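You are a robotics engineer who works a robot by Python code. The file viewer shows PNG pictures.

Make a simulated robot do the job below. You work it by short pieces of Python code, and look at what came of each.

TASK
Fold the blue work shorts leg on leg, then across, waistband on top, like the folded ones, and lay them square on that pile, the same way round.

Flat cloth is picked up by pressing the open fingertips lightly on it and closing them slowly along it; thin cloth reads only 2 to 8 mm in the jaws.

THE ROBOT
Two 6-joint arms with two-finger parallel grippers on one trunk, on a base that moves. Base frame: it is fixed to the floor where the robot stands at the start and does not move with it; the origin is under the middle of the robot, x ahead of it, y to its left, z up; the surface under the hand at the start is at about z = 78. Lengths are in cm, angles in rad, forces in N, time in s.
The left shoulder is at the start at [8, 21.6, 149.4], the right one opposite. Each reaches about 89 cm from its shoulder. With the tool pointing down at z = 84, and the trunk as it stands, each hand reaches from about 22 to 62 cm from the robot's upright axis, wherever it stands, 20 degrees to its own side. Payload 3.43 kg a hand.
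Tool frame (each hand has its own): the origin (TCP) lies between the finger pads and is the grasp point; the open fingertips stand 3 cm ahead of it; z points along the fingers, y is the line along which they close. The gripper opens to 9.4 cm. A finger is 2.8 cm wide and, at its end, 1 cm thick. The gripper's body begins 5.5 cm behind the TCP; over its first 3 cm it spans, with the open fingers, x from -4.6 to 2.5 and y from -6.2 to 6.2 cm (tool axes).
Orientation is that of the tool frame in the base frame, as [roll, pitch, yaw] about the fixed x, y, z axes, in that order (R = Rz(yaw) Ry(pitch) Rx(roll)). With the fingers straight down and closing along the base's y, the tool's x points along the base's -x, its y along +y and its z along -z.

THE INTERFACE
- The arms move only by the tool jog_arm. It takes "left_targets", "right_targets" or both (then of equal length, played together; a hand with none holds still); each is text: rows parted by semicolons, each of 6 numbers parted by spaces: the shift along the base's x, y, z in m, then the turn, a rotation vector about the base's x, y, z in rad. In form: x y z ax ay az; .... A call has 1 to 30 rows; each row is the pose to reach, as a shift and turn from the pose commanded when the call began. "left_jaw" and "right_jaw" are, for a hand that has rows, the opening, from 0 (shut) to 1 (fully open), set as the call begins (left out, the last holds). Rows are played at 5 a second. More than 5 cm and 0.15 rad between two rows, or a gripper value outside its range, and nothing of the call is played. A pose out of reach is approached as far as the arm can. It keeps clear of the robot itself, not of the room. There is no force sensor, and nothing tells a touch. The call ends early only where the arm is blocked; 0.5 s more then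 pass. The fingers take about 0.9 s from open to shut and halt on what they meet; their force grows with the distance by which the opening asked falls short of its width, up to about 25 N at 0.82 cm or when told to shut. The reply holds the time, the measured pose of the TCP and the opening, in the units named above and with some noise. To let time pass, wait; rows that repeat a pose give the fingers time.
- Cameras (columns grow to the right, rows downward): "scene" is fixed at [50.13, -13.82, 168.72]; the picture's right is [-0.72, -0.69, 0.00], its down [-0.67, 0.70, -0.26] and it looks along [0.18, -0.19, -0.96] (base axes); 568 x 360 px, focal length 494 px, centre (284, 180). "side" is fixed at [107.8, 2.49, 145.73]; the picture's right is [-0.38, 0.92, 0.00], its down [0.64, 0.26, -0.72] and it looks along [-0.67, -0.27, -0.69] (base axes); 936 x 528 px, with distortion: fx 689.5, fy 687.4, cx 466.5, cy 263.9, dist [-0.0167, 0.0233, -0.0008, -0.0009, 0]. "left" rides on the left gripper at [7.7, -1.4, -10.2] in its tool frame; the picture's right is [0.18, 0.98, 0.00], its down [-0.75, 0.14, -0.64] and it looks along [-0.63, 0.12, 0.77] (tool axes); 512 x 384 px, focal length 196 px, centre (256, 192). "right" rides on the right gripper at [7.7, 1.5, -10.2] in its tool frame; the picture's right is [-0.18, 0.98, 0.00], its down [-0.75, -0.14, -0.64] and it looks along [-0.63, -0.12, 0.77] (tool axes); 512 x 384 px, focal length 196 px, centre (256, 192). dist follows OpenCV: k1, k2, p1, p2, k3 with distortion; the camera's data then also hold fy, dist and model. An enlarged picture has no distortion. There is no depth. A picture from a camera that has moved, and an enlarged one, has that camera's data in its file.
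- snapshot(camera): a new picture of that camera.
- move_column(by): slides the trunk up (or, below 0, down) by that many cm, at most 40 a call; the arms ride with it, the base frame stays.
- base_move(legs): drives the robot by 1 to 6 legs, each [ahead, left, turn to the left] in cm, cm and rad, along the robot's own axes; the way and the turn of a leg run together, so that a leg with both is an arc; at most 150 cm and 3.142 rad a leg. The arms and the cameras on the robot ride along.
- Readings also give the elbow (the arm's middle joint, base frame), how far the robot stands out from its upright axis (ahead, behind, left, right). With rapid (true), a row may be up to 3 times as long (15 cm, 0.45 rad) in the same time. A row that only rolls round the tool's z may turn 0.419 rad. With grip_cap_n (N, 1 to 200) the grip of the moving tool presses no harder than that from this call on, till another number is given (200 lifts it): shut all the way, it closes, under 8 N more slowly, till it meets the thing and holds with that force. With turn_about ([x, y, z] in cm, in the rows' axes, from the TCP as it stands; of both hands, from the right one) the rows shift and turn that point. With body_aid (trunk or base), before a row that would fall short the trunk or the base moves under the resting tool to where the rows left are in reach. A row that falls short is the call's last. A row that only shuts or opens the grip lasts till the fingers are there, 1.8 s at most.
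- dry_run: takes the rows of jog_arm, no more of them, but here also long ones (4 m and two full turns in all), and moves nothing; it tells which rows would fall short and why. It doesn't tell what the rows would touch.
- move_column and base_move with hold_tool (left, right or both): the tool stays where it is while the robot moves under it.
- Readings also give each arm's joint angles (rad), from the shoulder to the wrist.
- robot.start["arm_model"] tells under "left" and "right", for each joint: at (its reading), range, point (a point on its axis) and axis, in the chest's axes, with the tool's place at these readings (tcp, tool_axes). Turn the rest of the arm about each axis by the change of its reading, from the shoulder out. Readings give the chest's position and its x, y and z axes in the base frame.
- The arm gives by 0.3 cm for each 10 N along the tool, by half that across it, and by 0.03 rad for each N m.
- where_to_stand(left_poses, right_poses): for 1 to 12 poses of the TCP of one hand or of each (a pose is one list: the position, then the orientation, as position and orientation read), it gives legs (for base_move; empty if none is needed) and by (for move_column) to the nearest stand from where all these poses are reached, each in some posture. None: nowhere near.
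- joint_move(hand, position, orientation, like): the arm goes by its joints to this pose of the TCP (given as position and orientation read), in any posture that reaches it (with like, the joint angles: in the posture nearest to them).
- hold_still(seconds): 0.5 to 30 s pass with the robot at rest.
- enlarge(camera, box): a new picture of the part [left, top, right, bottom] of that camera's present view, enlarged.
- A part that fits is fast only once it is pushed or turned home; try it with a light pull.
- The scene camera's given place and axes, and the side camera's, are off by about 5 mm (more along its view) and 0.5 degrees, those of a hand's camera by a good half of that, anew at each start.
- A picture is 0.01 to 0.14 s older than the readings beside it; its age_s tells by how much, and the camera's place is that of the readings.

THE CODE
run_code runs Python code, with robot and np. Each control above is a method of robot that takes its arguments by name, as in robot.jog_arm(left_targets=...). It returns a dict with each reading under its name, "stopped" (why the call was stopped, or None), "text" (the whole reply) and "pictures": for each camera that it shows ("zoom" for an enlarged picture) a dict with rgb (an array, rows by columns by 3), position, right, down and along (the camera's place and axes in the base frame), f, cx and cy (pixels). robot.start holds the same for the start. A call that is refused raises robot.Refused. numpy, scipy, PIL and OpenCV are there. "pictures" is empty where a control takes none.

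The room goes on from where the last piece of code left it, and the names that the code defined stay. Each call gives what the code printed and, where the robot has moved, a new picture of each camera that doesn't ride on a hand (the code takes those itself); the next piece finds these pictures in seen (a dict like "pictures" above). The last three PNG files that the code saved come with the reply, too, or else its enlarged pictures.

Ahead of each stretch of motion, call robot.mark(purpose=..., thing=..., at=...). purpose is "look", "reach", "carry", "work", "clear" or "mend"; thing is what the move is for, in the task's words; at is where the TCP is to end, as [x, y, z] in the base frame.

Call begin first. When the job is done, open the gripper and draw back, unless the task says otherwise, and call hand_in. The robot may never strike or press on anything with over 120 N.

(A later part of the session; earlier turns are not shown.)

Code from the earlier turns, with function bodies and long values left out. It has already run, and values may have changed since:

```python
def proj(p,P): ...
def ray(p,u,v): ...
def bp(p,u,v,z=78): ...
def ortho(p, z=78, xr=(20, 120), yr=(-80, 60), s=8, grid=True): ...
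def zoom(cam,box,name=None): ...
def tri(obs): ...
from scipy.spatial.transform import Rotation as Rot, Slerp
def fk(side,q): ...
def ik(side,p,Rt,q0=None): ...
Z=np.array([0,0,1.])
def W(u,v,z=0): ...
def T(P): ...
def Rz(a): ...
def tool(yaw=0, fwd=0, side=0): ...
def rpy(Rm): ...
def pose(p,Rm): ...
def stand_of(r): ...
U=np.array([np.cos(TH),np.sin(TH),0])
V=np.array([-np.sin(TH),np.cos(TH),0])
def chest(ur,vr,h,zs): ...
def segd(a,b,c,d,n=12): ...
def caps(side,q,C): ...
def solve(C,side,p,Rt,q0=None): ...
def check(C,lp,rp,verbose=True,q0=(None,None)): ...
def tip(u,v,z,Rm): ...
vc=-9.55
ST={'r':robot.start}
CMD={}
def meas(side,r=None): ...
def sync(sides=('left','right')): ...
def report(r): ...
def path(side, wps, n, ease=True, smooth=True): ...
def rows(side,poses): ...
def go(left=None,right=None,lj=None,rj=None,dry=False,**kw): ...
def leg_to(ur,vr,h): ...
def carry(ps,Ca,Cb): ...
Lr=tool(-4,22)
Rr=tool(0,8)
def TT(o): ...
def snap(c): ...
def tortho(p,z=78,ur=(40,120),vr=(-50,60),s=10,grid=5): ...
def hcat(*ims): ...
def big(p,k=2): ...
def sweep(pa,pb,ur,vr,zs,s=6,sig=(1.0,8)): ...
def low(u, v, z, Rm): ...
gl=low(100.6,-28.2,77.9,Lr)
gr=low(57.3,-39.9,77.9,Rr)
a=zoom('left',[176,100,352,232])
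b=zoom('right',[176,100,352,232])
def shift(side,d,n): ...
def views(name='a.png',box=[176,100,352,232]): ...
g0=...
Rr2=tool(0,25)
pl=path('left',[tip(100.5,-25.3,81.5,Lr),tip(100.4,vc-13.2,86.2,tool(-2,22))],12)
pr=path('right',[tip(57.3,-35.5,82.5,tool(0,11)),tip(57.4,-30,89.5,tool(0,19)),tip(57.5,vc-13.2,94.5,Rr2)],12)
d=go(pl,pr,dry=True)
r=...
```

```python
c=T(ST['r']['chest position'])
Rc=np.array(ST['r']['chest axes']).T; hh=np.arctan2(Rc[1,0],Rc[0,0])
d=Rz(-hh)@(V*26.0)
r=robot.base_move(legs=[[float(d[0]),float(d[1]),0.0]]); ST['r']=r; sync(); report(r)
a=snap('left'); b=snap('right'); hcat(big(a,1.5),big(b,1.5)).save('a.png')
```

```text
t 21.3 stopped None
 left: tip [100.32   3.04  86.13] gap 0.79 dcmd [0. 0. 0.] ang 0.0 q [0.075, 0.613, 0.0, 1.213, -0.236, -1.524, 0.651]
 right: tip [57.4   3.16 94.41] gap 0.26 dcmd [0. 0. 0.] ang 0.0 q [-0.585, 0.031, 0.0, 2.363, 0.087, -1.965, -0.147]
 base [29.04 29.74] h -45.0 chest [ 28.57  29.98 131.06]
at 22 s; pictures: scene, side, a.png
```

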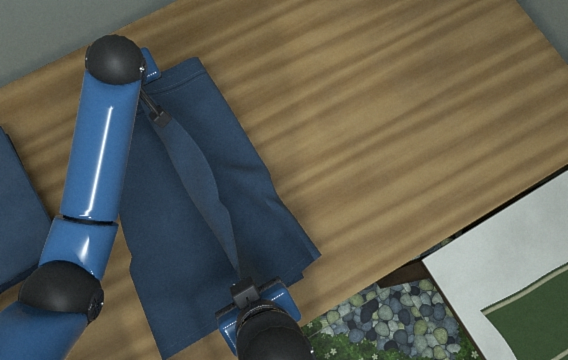

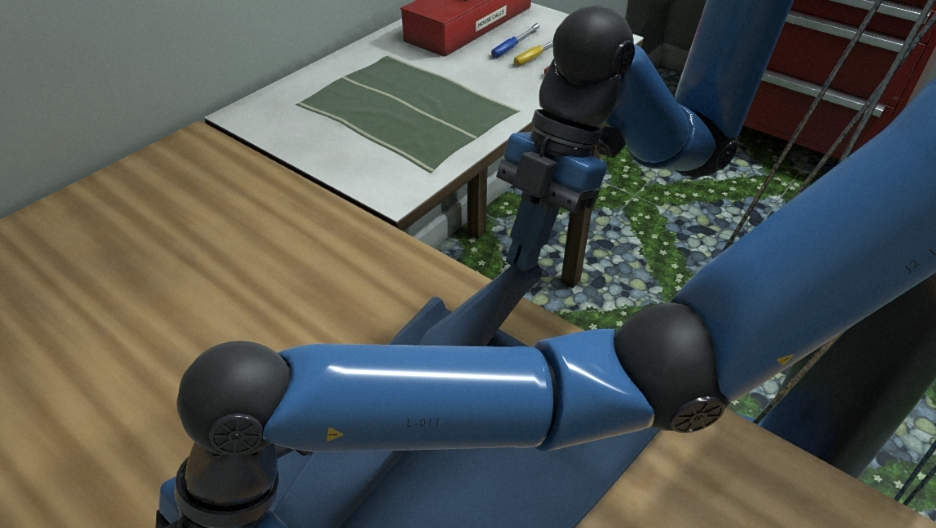

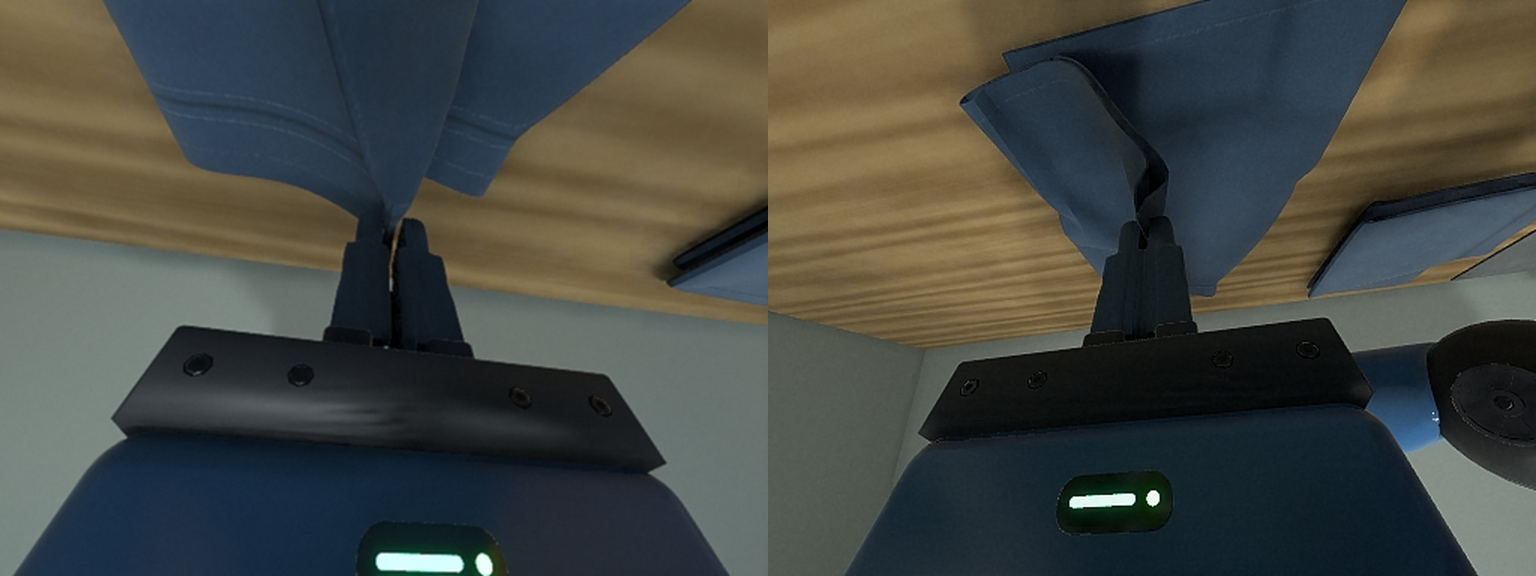

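```python
mL,mR=a,b
z=zoom('right',[110,0,290,135]); big(z,2.4).save('a.png')
hcat(tortho(seen['scene'],78.6,(46,110),(-22,32),12),tortho(mR,78.4,(46,110),(-22,32),12)).save('b.png')
tortho(mL,78.8,(88,108),(-18,16),30).save('c.png')
```

```text
at 22 s; pictures: a.png, b.png, c.png
```

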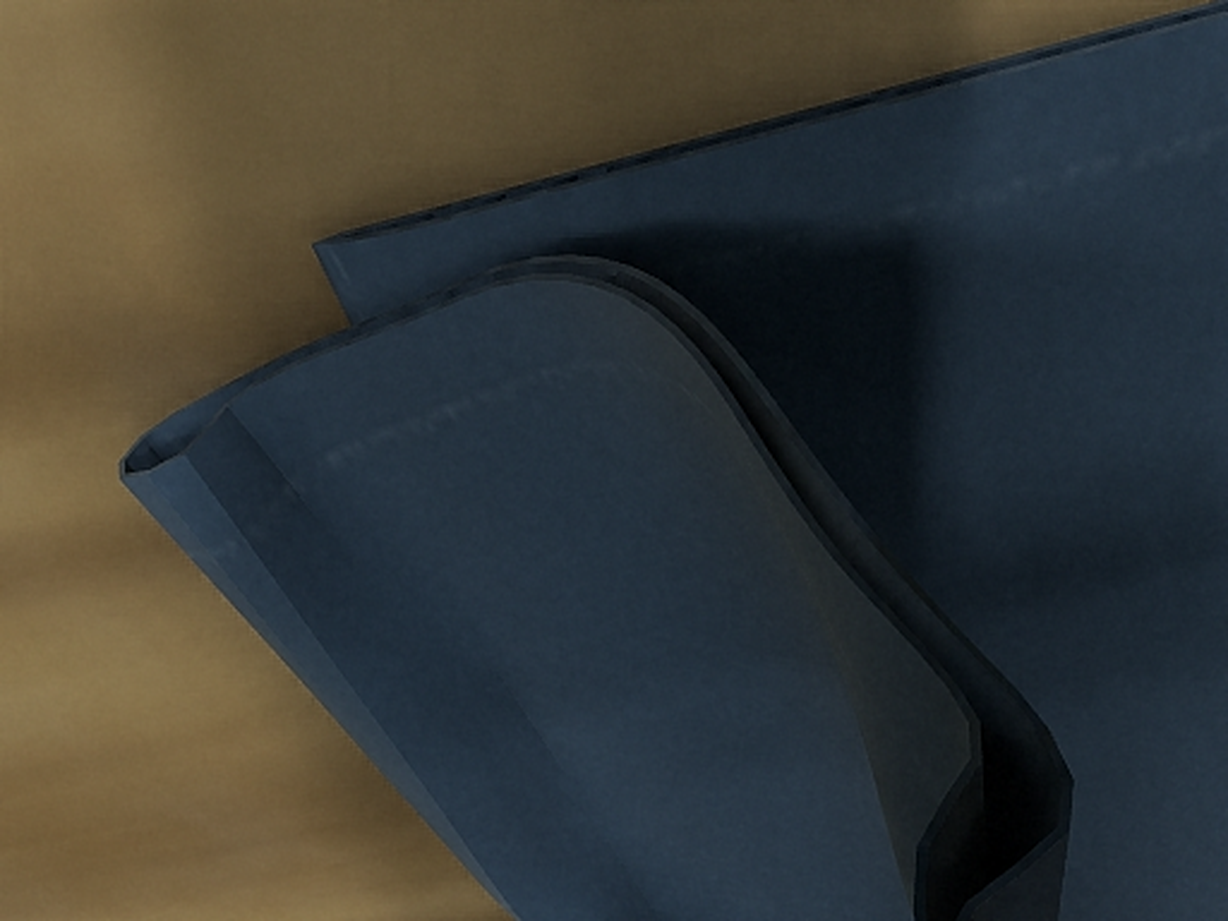

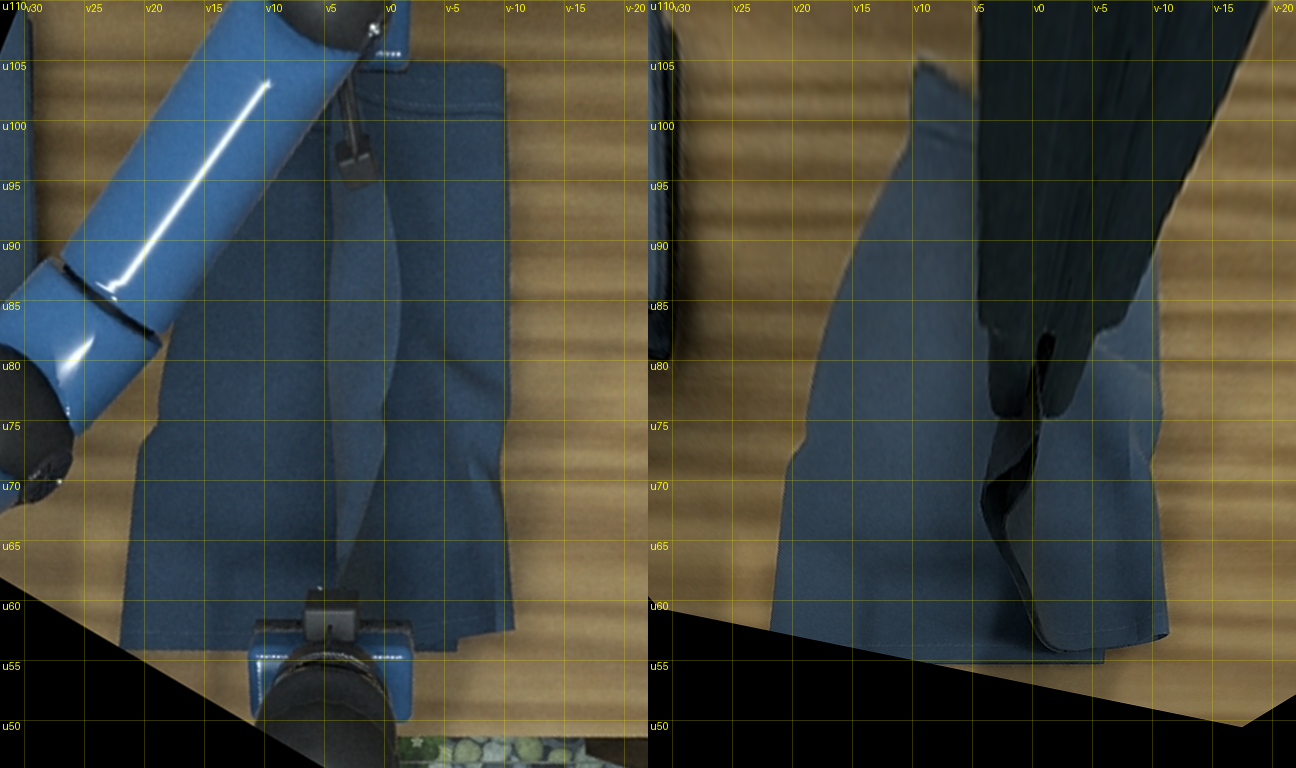

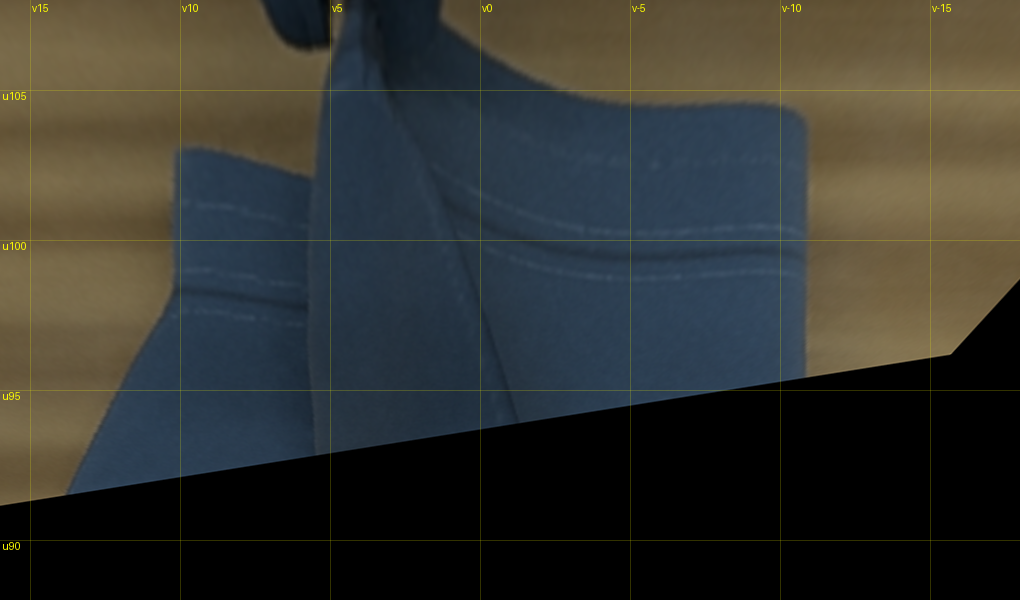

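```python
Le=tool(3,22); Re=tool(0,13)
pl=path('left',[tip(100.3,4.6,84,tool(0,22)),tip(100.4,6.3,80.6,Le)],12)
pr=path('right',[tip(57.3,11.5,88.5,tool(0,21)),tip(57.3,17,82.8,tool(0,15)),tip(57.3,19,80.3,Re)],12)
d=go(pl,pr,dry=True)
if 'every row' in d['text']:
    r=go(pl,pr)
    a=snap('left'); b=snap('right'); hcat(big(a,1.5),big(b,1.5)).save('a.png')
    sc=snap('scene'); tortho(sc,78.8,(46,110),(-22,32),14).save('b.png')
```

```text
right hand would fall short: row 11, 12 (row 11: the arm would meet the robot's body; short by 0.9 cm and 0.017 rad; no clear posture reaches the last pose from here; it does with the base 0.0 cm ahead and 10.0 to the left; it does with the tool turned by [0.227, 0.122, 0.035] rad about the base axes; with body_aid the robot looks for a place from which the rows are in reach)
at 22 s; pictures: scene, side
```

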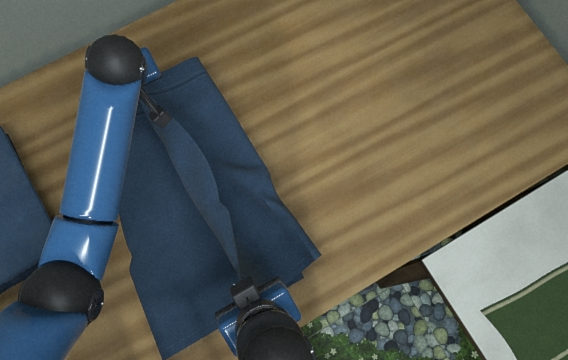

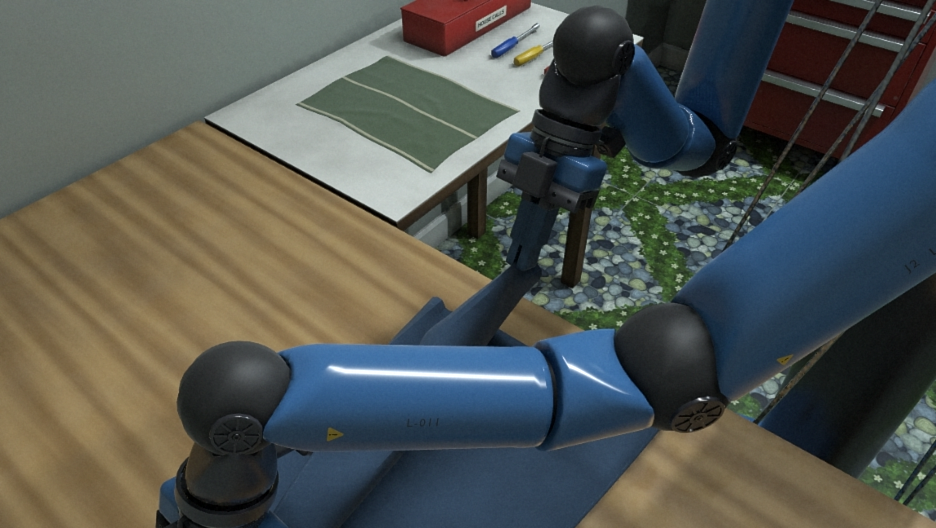

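```python
for fw,sd in [(5,0),(3,5),(5,10),(0,10),(5,15),(8,20),(0,20)]:
    for ve,ze in [(19.5,80.3),(22.5,81.5),(24,85)]:
        Re=tool(0,fw,sd)
        pr=path('right',[tip(57.3,11.5,88.5,tool(0,(21+fw)/2+3,sd/2)),tip(57.3,17,82.8,tool(0,fw+3,sd)),tip(57.3,ve,ze,Re)],12)
        d=robot.dry_run(left_targets=rows('left',pl),right_targets=rows('right',pr))
        print(fw,sd,ve,d['text'][:130])
```

```text
5 0 19.5 right hand would fall short: row 10, 11, 12 (row 10: the arm would meet the robot's body; short by 1.9 cm and 0.035 rad; no clear 
5 0 22.5 right hand would fall short: row 9, 10, 11, 12 (row 9: the arm would meet the robot's body; short by 1.5 cm and 0.017 rad; no clea
5 0 24 right hand would fall short: row 8, 9, 10, 11, 12 (row 8: the arm would meet the robot's body; short by 0.5 cm and 0.017 rad; no c
3 5 19.5 right hand would fall short: row 12 (row 12: the arm would meet the robot's body; short by 1.0 cm and 0.017 rad; no clear posture 
3 5 22.5 right hand would fall short: row 10, 11, 12 (row 10: the arm would meet the robot's body; short by 0.8 cm and 0.0 rad; no clear po
3 5 24 right hand would fall short: row 10, 11, 12 (row 10: the arm would meet the robot's body; short by 2.2 cm and 0.017 rad; no clear 
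5 10 19.5 every row is in reach
5 10 22.5 right hand would fall short: row 11, 12 (row 11: the arm would meet the robot's body; short by 0.5 cm and 0.0 rad; no clear postur
5 10 24 right hand would fall short: row 11, 12 (row 11: the arm would meet the robot's body; short by 2.2 cm and 0.017 rad; no clear post
0 10 19.5 every row is in reach
0 10 22.5 right hand would fall short: row 12 (row 12: the arm would meet the robot's body; short by 1.3 cm and 0.017 rad; no clear posture 
0 10 24 right hand would fall short: row 11, 12 (row 11: the arm would meet the robot's body; short by 1.7 cm and 0.017 rad; no clear post
5 15 19.5 every row is in reach
5 15 22.5 every row is in reach
5 15 24 right hand would fall short: row 12 (row 12: the arm would meet the robot's body; short by 1.5 cm and 0.0 rad; no clear posture re
8 20 19.5 every row is in reach
8 20 22.5 every row is in reach
8 20 24 every row is in reach
0 20 19.5 every row is in reach
0 20 22.5 every row is in reach
0 20 24 every row is in reach
at 22 s; pictures: scene, side
```

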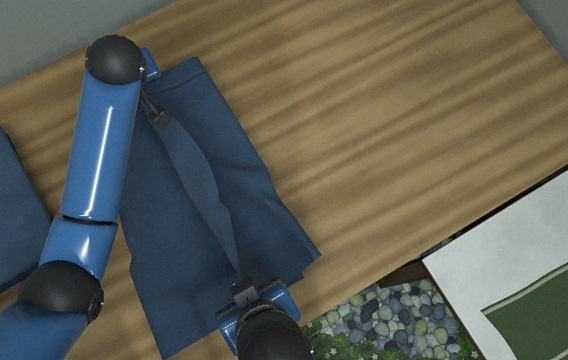

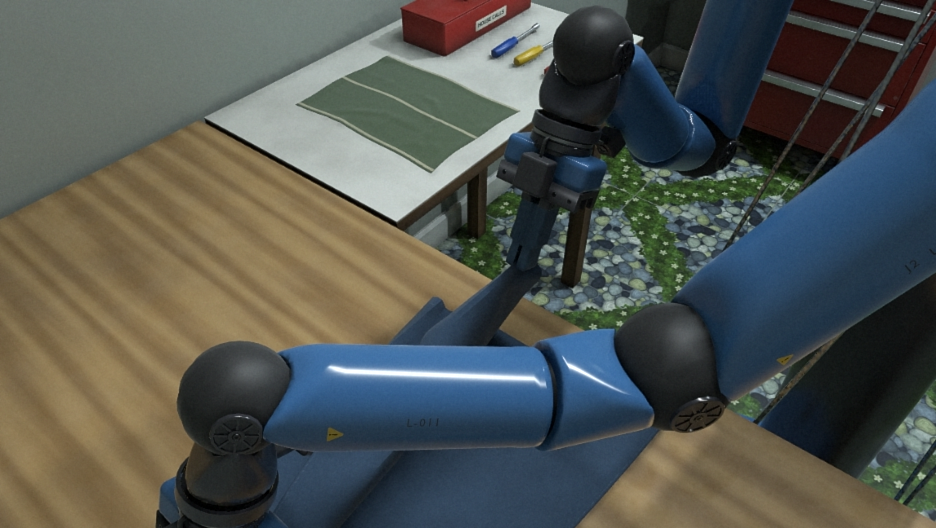

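```python
Re=tool(0,10,15)
pr=path('right',[tip(57.3,11.5,88.5,tool(0,19,8)),tip(57.3,17,82.8,tool(0,13,14)),tip(57.3,19.3,80.4,Re)],12)
d=go(pl,pr,dry=True)
if 'every row' in d['text']:
    r=go(pl,pr)
    a=snap('left'); b=snap('right'); hcat(big(a,1.5),big(b,1.5)).save('a.png')
    sc=snap('scene'); tortho(sc,78.8,(46,110),(-22,32),14).save('b.png')
```

```text
every row is in reach
t 24.4 stopped None
 left: tip [100.37   6.26  80.62] gap 0.77 dcmd [-0.03 -0.02  0.02] ang 0.3 q [0.112, 0.546, 0.0, 1.155, -0.251, -1.412, 0.728]
 right: tip [57.37 19.28 80.45] gap 0.26 dcmd [ 0.05 -0.03  0.05] ang 0.2 q [-0.909, -0.003, 0.0, 1.943, 0.236, -1.721, 0.208]
 base [29.04 29.72] h -45.0 chest [ 28.57  29.99 131.06]
at 25 s; pictures: scene, side, a.png, b.png
```

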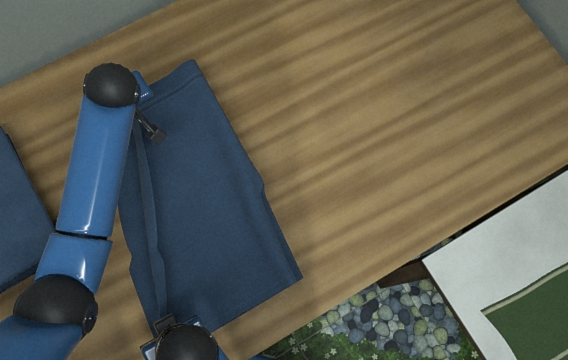

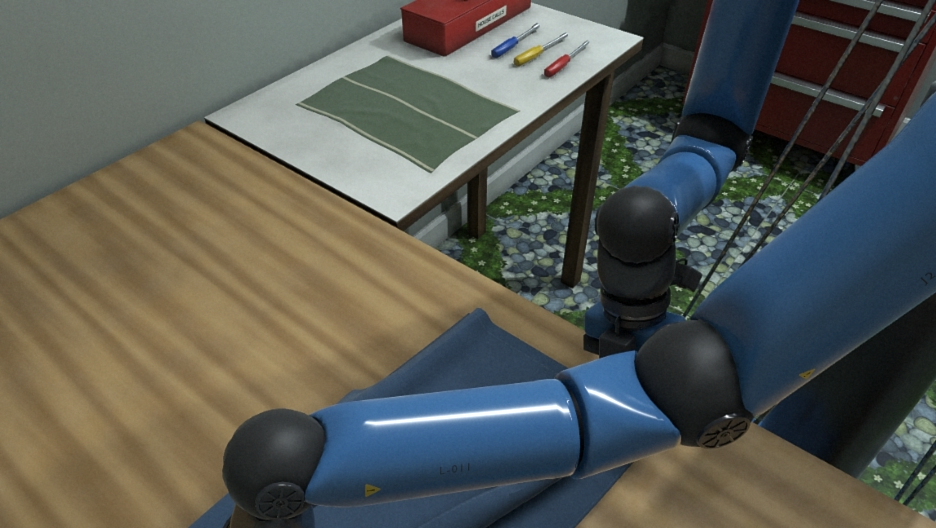

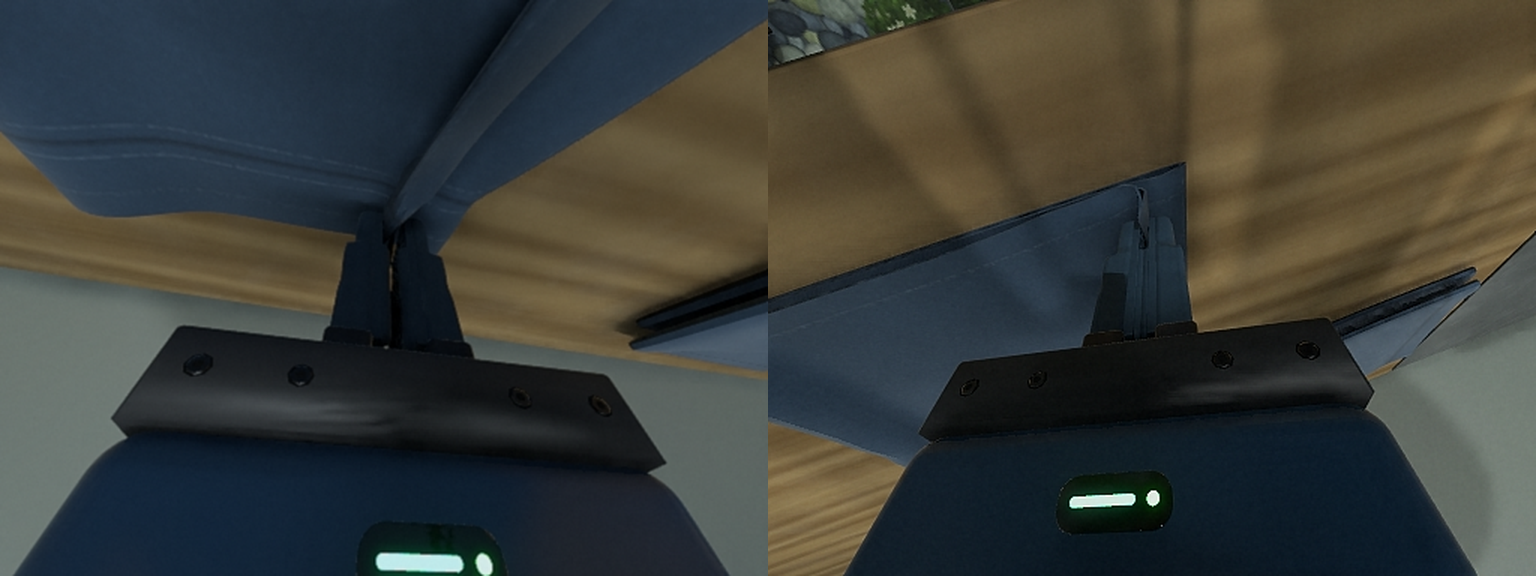

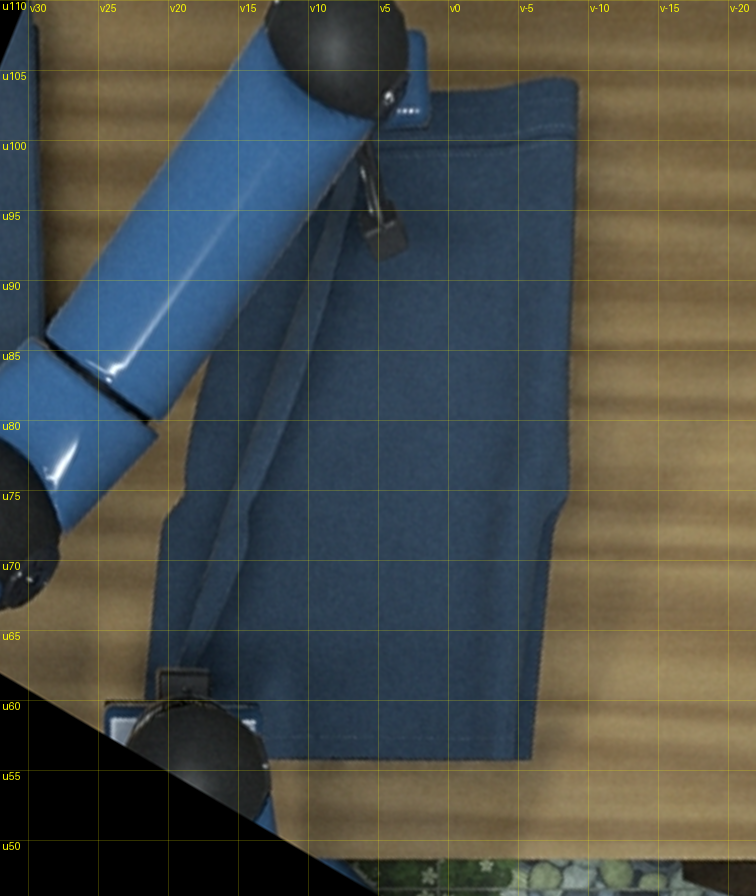

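```python
robot.mark(purpose="clear",thing="blue work shorts: let go of the side seam",at=[float(x) for x in W(100,9,86)])
def rel(side,ds):
    p,Rm=CMD[side]; return [(p+W(*d),Rm) for d in ds]
ds=[(0,0.3,0),(0,0.9,0.1),(0,1.6,0.2),(0,2.2,0.4),(0,2.8,0.7)]
pl=rel('left',ds); pr=rel('right',ds)
d=go(pl,pr,dry=True)
if 'every row' in d['text']:
    r=go(pl,pr,lj=4.5,rj=4.5)
    a=snap('left'); b=snap('right'); hcat(big(a,1.5),big(b,1.5)).save('a.png')
    sc=snap('scene'); tortho(sc,78.8,(46,110),(-22,32),14).save('b.png')
```

```text
every row is in reach
t 25.9 stopped None
 left: tip [100.37   9.18  81.3 ] gap 4.49 dcmd [-0.   0.1 -0. ] ang 0.3 q [0.157, 0.489, 0.0, 1.271, -0.236, -1.457, 0.672]
 right: tip [57.25 22.14 81.1 ] gap 4.49 dcmd [-0.02  0.06  0.01] ang 0.3 q [-0.99, 0.016, 0.0, 1.944, 0.218, -1.731, 0.288]
 base [29.04 29.73] h -45.0 chest [ 28.57  30.04 131.06]
at 26 s; pictures: scene, side, a.png, b.png
```

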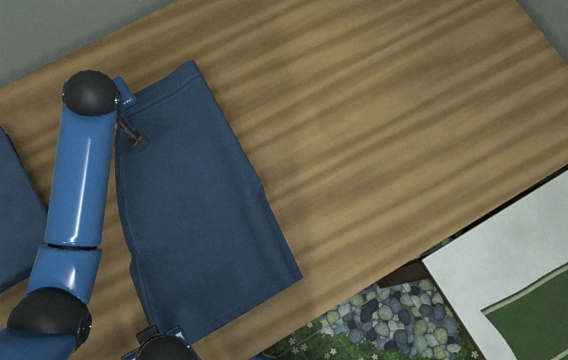

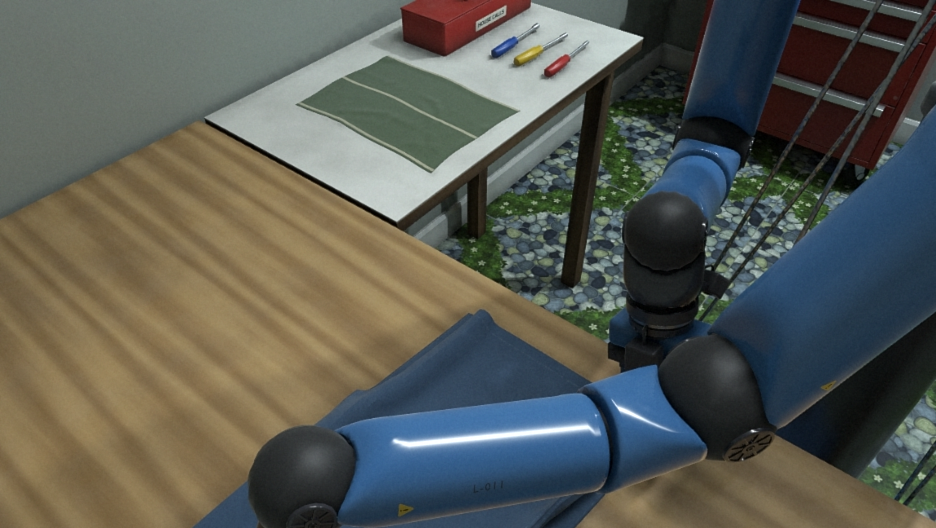

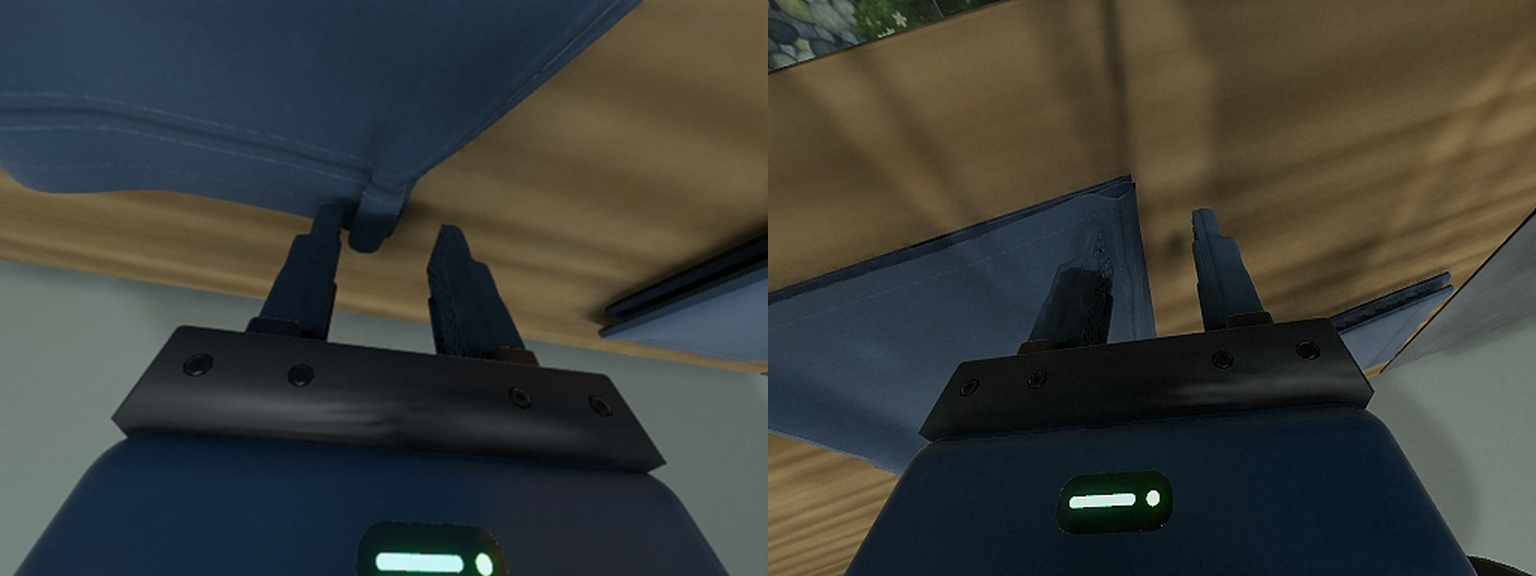

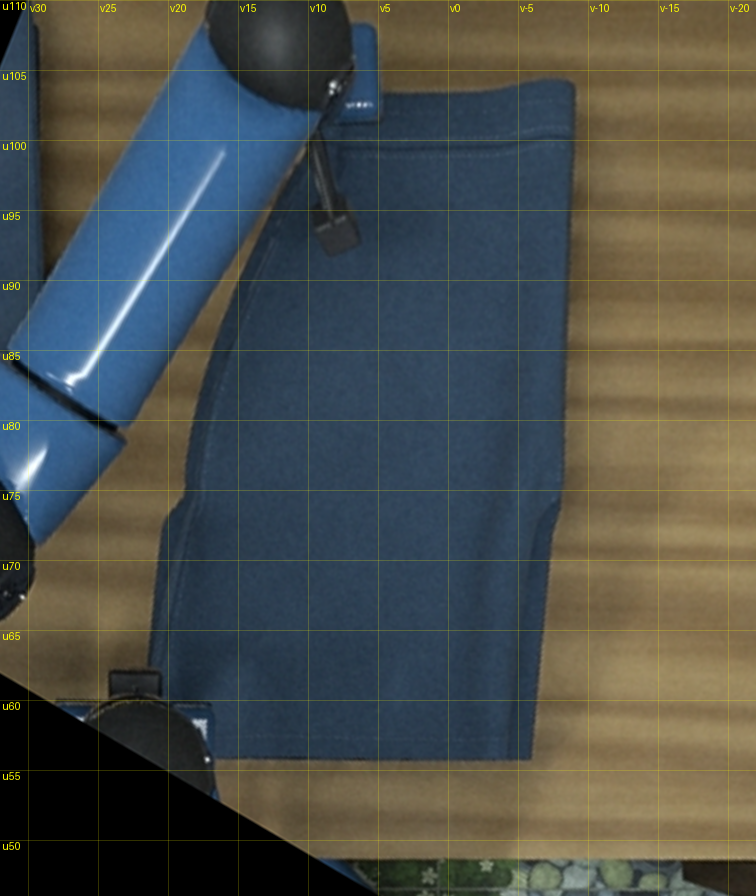

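```python
a=zoom('left',[196,90,316,180]); b=zoom('right',[190,100,310,190]); hcat(big(a,1.6),big(b,1.6)).save('a.png')
z=zoom('scene',[90,50,330,360]); big(z,2.6).save('b.png')
z=zoom('side',[180,290,660,528]); big(z,1.5).save('c.png')
```

```text
at 26 s; pictures: a.png, b.png, c.png
```

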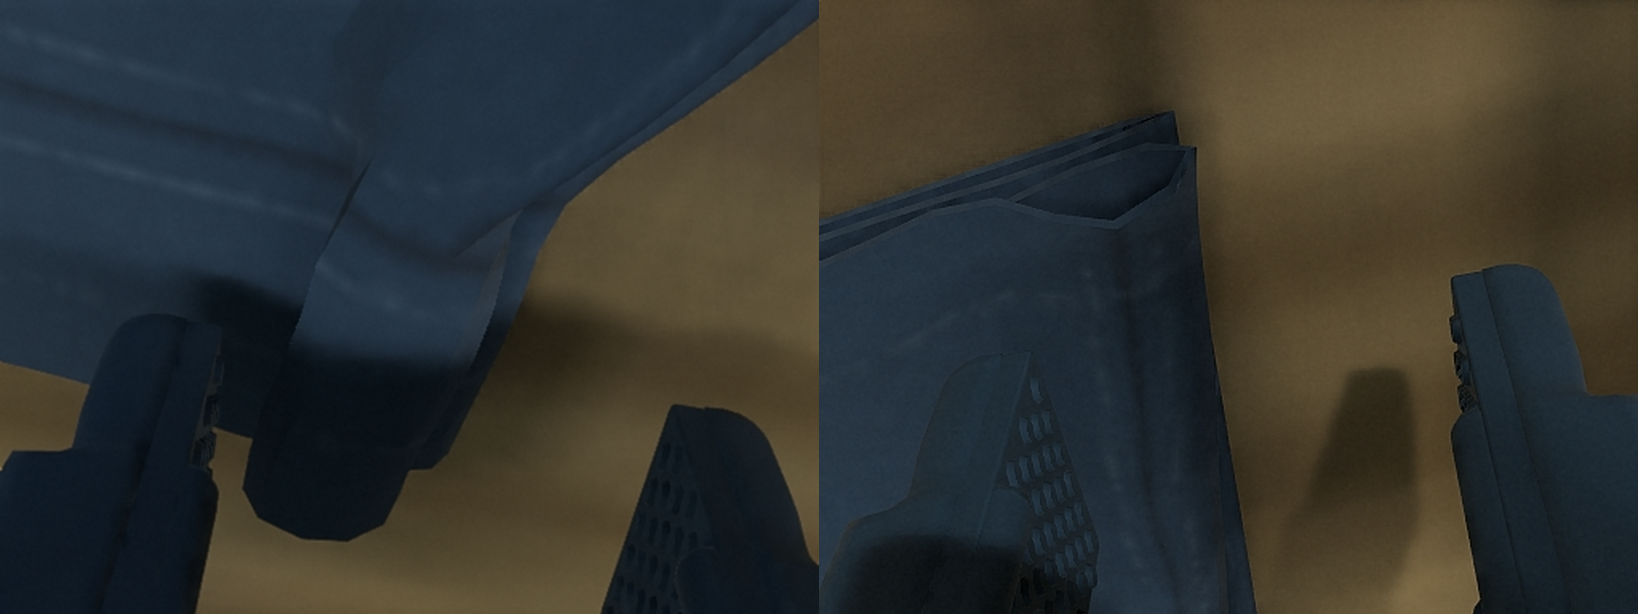

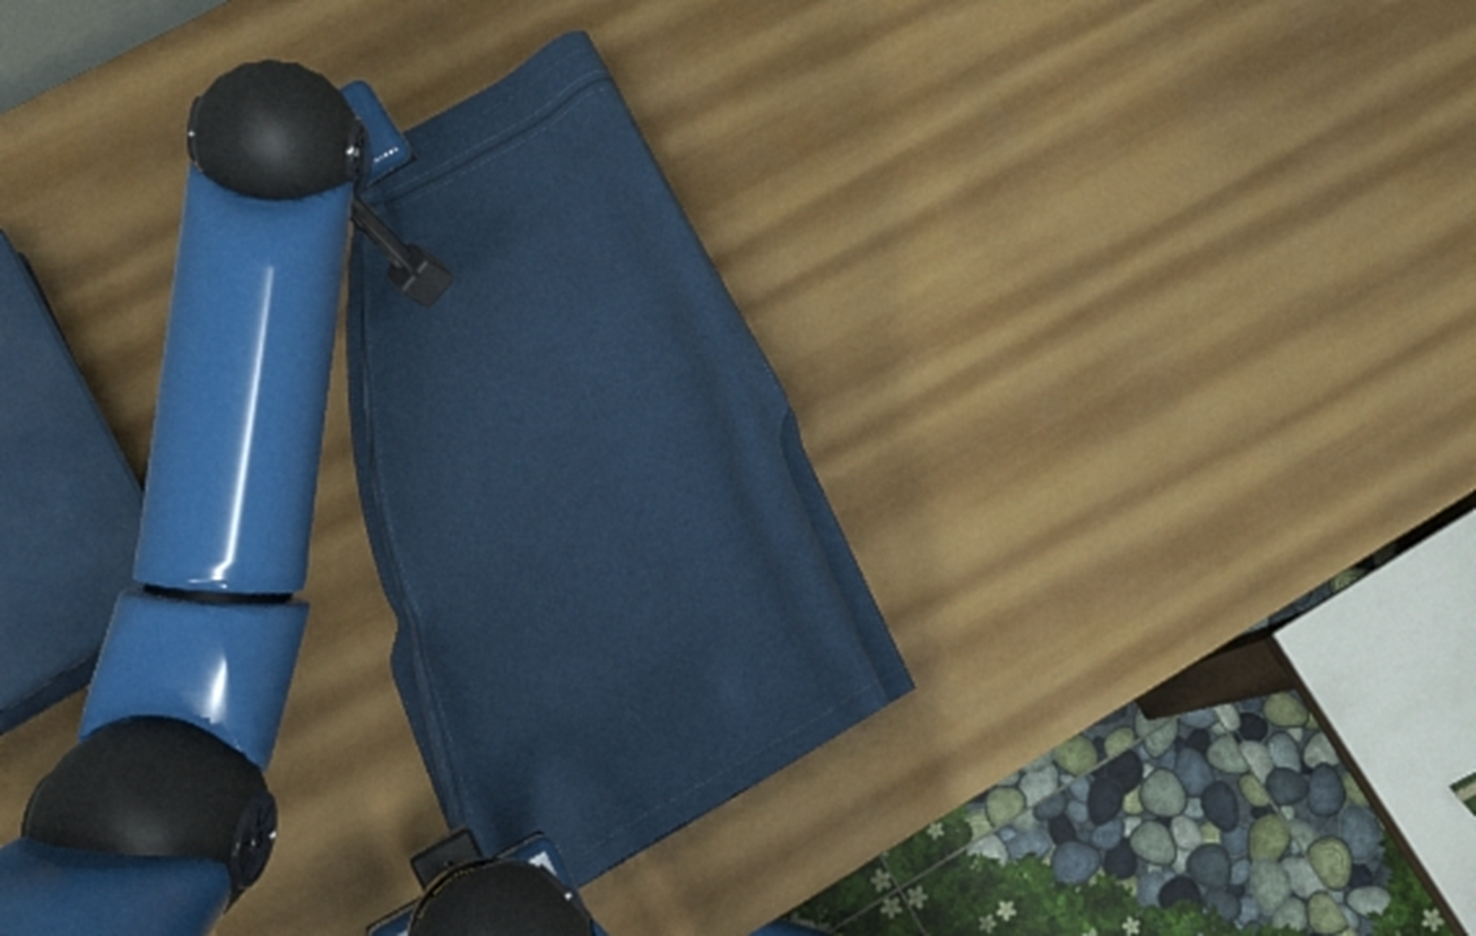

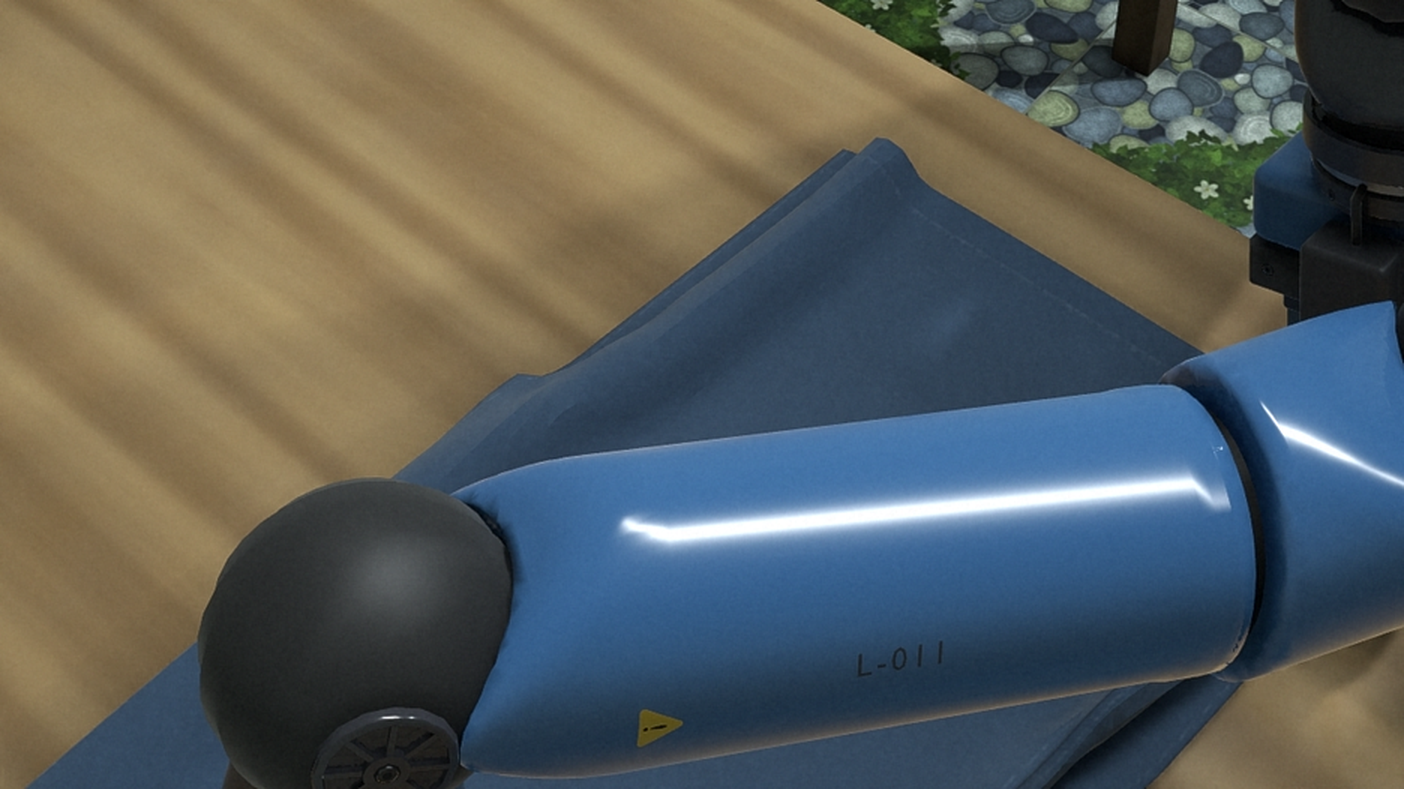

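```python
def Rax(ax,deg): return Rot.from_rotvec(np.radians(deg)*np.asarray(ax)).as_matrix()
def tl(side,pitch,out):
    # jaws close along u; pitch>0: fingers point away from the robot; out: wrist leans to its own side
    return Rax(V,-pitch)@tool(-90 if side=='left' else 90,out)
print((tl('left',20,15)[:,2]@U,tl('left',20,15)[:,2]@V),(tl('right',20,15)[:,2]@U,tl('right',20,15)[:,2]@V))
qa=(np.array([-0.2,0.8,0,1,0,-1.5,-1.4]),np.array([-0.1,0.8,0,1,0,-1.5,-1.4]))
vl,vr_=5.3,-5.0
for S2,back in [((34,5,-2,121),20),((34,5,-2,124),20)]:
    print(S2); C=chest(*S2); Cb=chest(S2[0]-back,*S2[1:])
    for CC,u,z,pt in [(C,99.5,85,3),(C,100.8,78,-5),(C,98.5,78,-9),(C,96,84,5),(C,91,90,18),(C,85,94,28),(Cb,85-back,94,28),(Cb,58,88,30),(Cb,51,80.5,30),(Cb,48,83,30)]:
        print(u,z,pt,end=' '); check(CC,tip(u,vl,z,tl('left',pt,18)),tip(u,vr_,z,tl('right',pt,18)),q0=qa)
```

```text
(np.float64(0.3303660895493521), np.float64(-0.2588190451025207)) (np.float64(0.3303660895493521), np.float64(0.2588190451025207))
(34, 5, -2, 121)
99.5 85 3 L err 0.0 m 0.12 q[-0.21  0.74  1.29  0.31 -1.88 -1.22] elz 97| R err 0.0 m 0.08 q[-0.11  0.74  1.29  0.33 -1.93 -1.37] elz 97| gap 5.9
100.8 78 -5 L err 0.0 m 0.30 q[-0.19  0.85  0.85  0.33 -1.71 -1.29] elz 100| R err 0.0 m 0.26 q[-0.11  0.85  0.84  0.33 -1.75 -1.43] elz 100| gap 5.9
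98.5 78 -9 L err 0.0 m 0.22 q[-0.19  0.81  0.91  0.35 -1.79 -1.25] elz 99| R err 0.0 m 0.17 q[-0.11  0.82  0.9   0.34 -1.84 -1.4 ] elz 99| gap 5.9
96 84 5 L err 0.0 m 0.09 q[-0.23  0.61  1.49  0.3  -1.92 -1.2 ] elz 93| R err 0.0 m 0.04 q[-0.12  0.61  1.49  0.33 -1.97 -1.35] elz 93| gap 5.9
91 90 18 L err 0.0 m 0.01 q[-0.29  0.46  1.94  0.22 -2.   -1.17] elz 90| R err 0.7 m 0.00 q[-0.14  0.44  1.97  0.32 -2.01 -1.32] elz 90| gap 5.8
85 94 28 L err 0.7 m 0.00 q[-0.37  0.32  2.29  0.12 -2.01 -1.16] elz 88| R err 1.3 m 0.00 q[-0.17  0.28  2.33  0.29 -2.01 -1.31] elz 87| gap 5.7
65 94 28 L err 0.7 m 0.00 q[-0.37  0.32  2.29  0.12 -2.01 -1.16] elz 88| R err 1.3 m 0.00 q[-0.17  0.28  2.33  0.29 -2.01 -1.31] elz 87| gap 5.7
58 88 30 L err 0.0 m 0.14 q[-0.48  0.03  2.43  0.03 -1.86 -1.12] elz 85| R err 0.0 m 0.09 q[-0.21 -0.01  2.48  0.24 -1.9  -1.34] elz 85| gap 5.9
51 80.5 30 L err 0.0 m 0.12 q[-0.64 -0.28  2.44 -0.06 -1.56 -1.  ] elz 85| R err 0.0 m 0.06 q[-0.27 -0.37  2.51  0.19 -1.56 -1.36] elz 86| gap 5.9
48 83 30 L err 0.0 m 0.01 q[-0.74 -0.31  2.55 -0.11 -1.65 -0.93] elz 85| R err 1.9 m 0.00 q[-0.3  -0.39  2.57  0.2  -1.61 -1.34] elz 86| gap 5.7
(34, 5, -2, 124)
99.5 85 3 L err 0.0 m 0.19 q[-0.21  0.71  1.24  0.3  -1.81 -1.24] elz 99| R err 0.0 m 0.15 q[-0.11  0.71  1.24  0.32 -1.86 -1.39] elz 99| gap 5.9
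100.8 78 -5 L err 0.0 m 0.39 q[-0.19  0.85  0.75  0.33 -1.61 -1.32] elz 103| R err 0.0 m 0.35 q[-0.11  0.86  0.74  0.32 -1.65 -1.47] elz 103| gap 5.9
98.5 78 -9 L err 0.0 m 0.30 q[-0.19  0.82  0.82  0.34 -1.7  -1.29] elz 102| R err 0.0 m 0.26 q[-0.11  0.82  0.8   0.33 -1.75 -1.43] elz 102| gap 5.9
96 84 5 L err 0.0 m 0.16 q[-0.23  0.58  1.44  0.29 -1.84 -1.22] elz 96| R err 0.0 m 0.11 q[-0.12  0.58  1.45  0.32 -1.89 -1.38] elz 96| gap 5.9
91 90 18 L err 0.0 m 0.09 q[-0.29  0.41  1.91  0.22 -1.92 -1.19] elz 92| R err 0.0 m 0.04 q[-0.14  0.4   1.93  0.3  -1.97 -1.35] elz 92| gap 5.9
85 94 28 L err 0.0 m 0.05 q[-0.37  0.27  2.25  0.12 -1.95 -1.17] elz 90| R err 0.0 m 0.01 q[-0.17  0.25  2.29  0.27 -2.   -1.33] elz 90| gap 5.9
65 94 28 L err 0.0 m 0.05 q[-0.37  0.27  2.25  0.12 -1.95 -1.17] elz 90| R err 0.0 m 0.01 q[-0.17  0.25  2.29  0.27 -2.   -1.33] elz 90| gap 5.9
58 88 30 L err 0.0 m 0.18 q[-0.48 -0.03  2.38  0.03 -1.75 -1.12] elz 88| R err 0.0 m 0.14 q[-0.21 -0.08  2.43  0.23 -1.78 -1.37] elz 88| gap 5.9
51 80.5 30 L err 0.0 m 0.19 q[-0.64 -0.32  2.37 -0.06 -1.45 -0.99] elz 88| R err 0.0 m 0.13 q[-0.27 -0.41  2.43  0.19 -1.45 -1.38] elz 89| gap 5.9
48 83 30 L err 0.0 m 0.08 q[-0.74 -0.36  2.48 -0.11 -1.53 -0.91] elz 89| R err 0.0 m 0.01 q[-0.32 -0.47  2.55  0.17 -1.5  -1.33] elz 90| gap 5.9
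at 26 s; pictures: none, as the robot has not moved
```

```python
def curC():
    r=ST['r']; return np.array(r['chest position']),np.array(r['chest axes']).T
S2=(34,5,-1,125); C2=chest(*S2)
lh=carry(tip(99.8,vl,86,tl('left',3,18)),C2,curC()); rh=carry(tip(99.8,vr_,86,tl('right',3,18)),C2,curC())
pl=path('left',[(CMD['left'][0]+W(-0.5,0.5,5),CMD['left'][1]),lh],27)
pr=path('right',[(CMD['right'][0]+W(0,-0.5,5),CMD['right'][1]),rh],27)
d=go(pl,pr,dry=True)
print(T(lh[0]),T(rh[0]),leg_to(*S2[:3]))
```

```text
right hand would fall short: row 13, 14, 15, 16, 17, 18, 19, 20, 21, 22 (row 13: joint 5 at its end (1 is at the shoulder); short by 2.1 cm and 0.052 rad; another posture of the arm reaches the last pose; with body_aid the robot looks for a place from which the rows are in reach)
[ 76.58 -14.75  94.91] [ 68.12 -23.48  94.91] [15.17101639495874, -21.442255197543645, 0.7692847552804736]
at 26 s; pictures: scene, side
```

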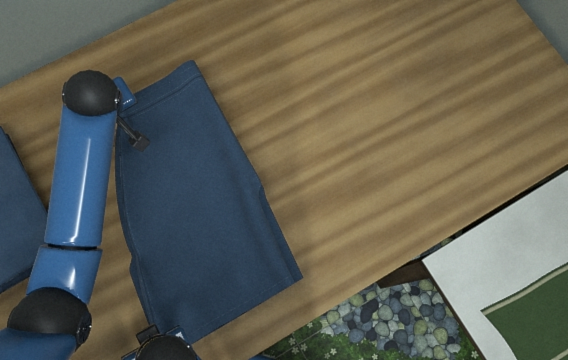

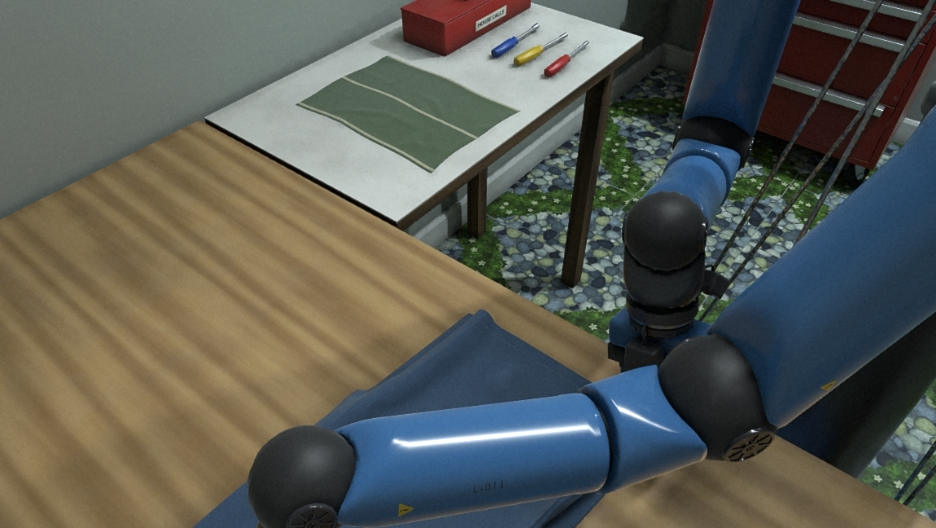

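```python
lh=carry(tip(99.8,vl,85.5,tl('left',5,18)),C2,curC()); rh=carry(tip(99.8,vr_,85.5,tl('right',5,18)),C2,curC())
Rm_=Slerp([0,1],Rot.from_matrix([CMD['right'][1],rh[1]]))(0.55).as_matrix()
Rm_=Rax(Rz(np.radians(-30))@V,-13)@Rm_
pl=path('left',[(CMD['left'][0]+W(-0.5,0.5,5),CMD['left'][1]),lh],24)
pr=path('right',[(CMD['right'][0]+W(0,-0.5,5),Rax(V,-4)@CMD['right'][1]),(W(62.5,-2,92),Rm_),rh],24)
d=go(pl,pr,dry=True)
if 'every row' in d['text']:
    robot.mark(purpose="reach",thing="blue work shorts: both corners of the waistband",at=[float(x) for x in W(100.8,vl,81)])
    r=go(pl,pr,lj=6.0,rj=6.0)
    if not r['stopped']:
        lg=leg_to(*S2[:3]); r=robot.base_move(legs=[lg]); ST['r']=r; sync(); report(r)
    a=snap('left'); b=snap('right'); hcat(big(a,1.5),big(b,1.5)).save('a.png')
```

```text
every row is in reach
t 31.3 stopped None
 left: tip [ 76.01 -15.55  91.6 ] gap 5.98 dcmd [-0.04 -0.02  0.04] ang 0.1 q [-0.229, 0.702, 0.0, 1.243, 0.288, -1.772, -1.257]
 right: tip [ 68.86 -22.9   91.59] gap 5.98 dcmd [-0.01  0.02  0.02] ang 0.1 q [-0.096, 0.679, 0.0, 1.283, 0.319, -1.838, -1.401]
 base [29.04 29.72] h -45.0 chest [ 28.57  30.   131.06]
t 33.7 stopped None
 left: tip [99.89  5.46 91.6 ] gap 5.98 dcmd [0. 0. 0.] ang 0.0 q [-0.227, 0.7, 0.0, 1.243, 0.29, -1.77, -1.255]
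 right: tip [99.88 -4.81 91.59] gap 5.98 dcmd [0. 0. 0.] ang 0.0 q [-0.096, 0.677, 0.0, 1.285, 0.319, -1.838, -1.401]
 base [34.08  4.76] h -1.0 chest [ 34.11   4.97 131.06]
at 34 s; pictures: scene, side, a.png
```

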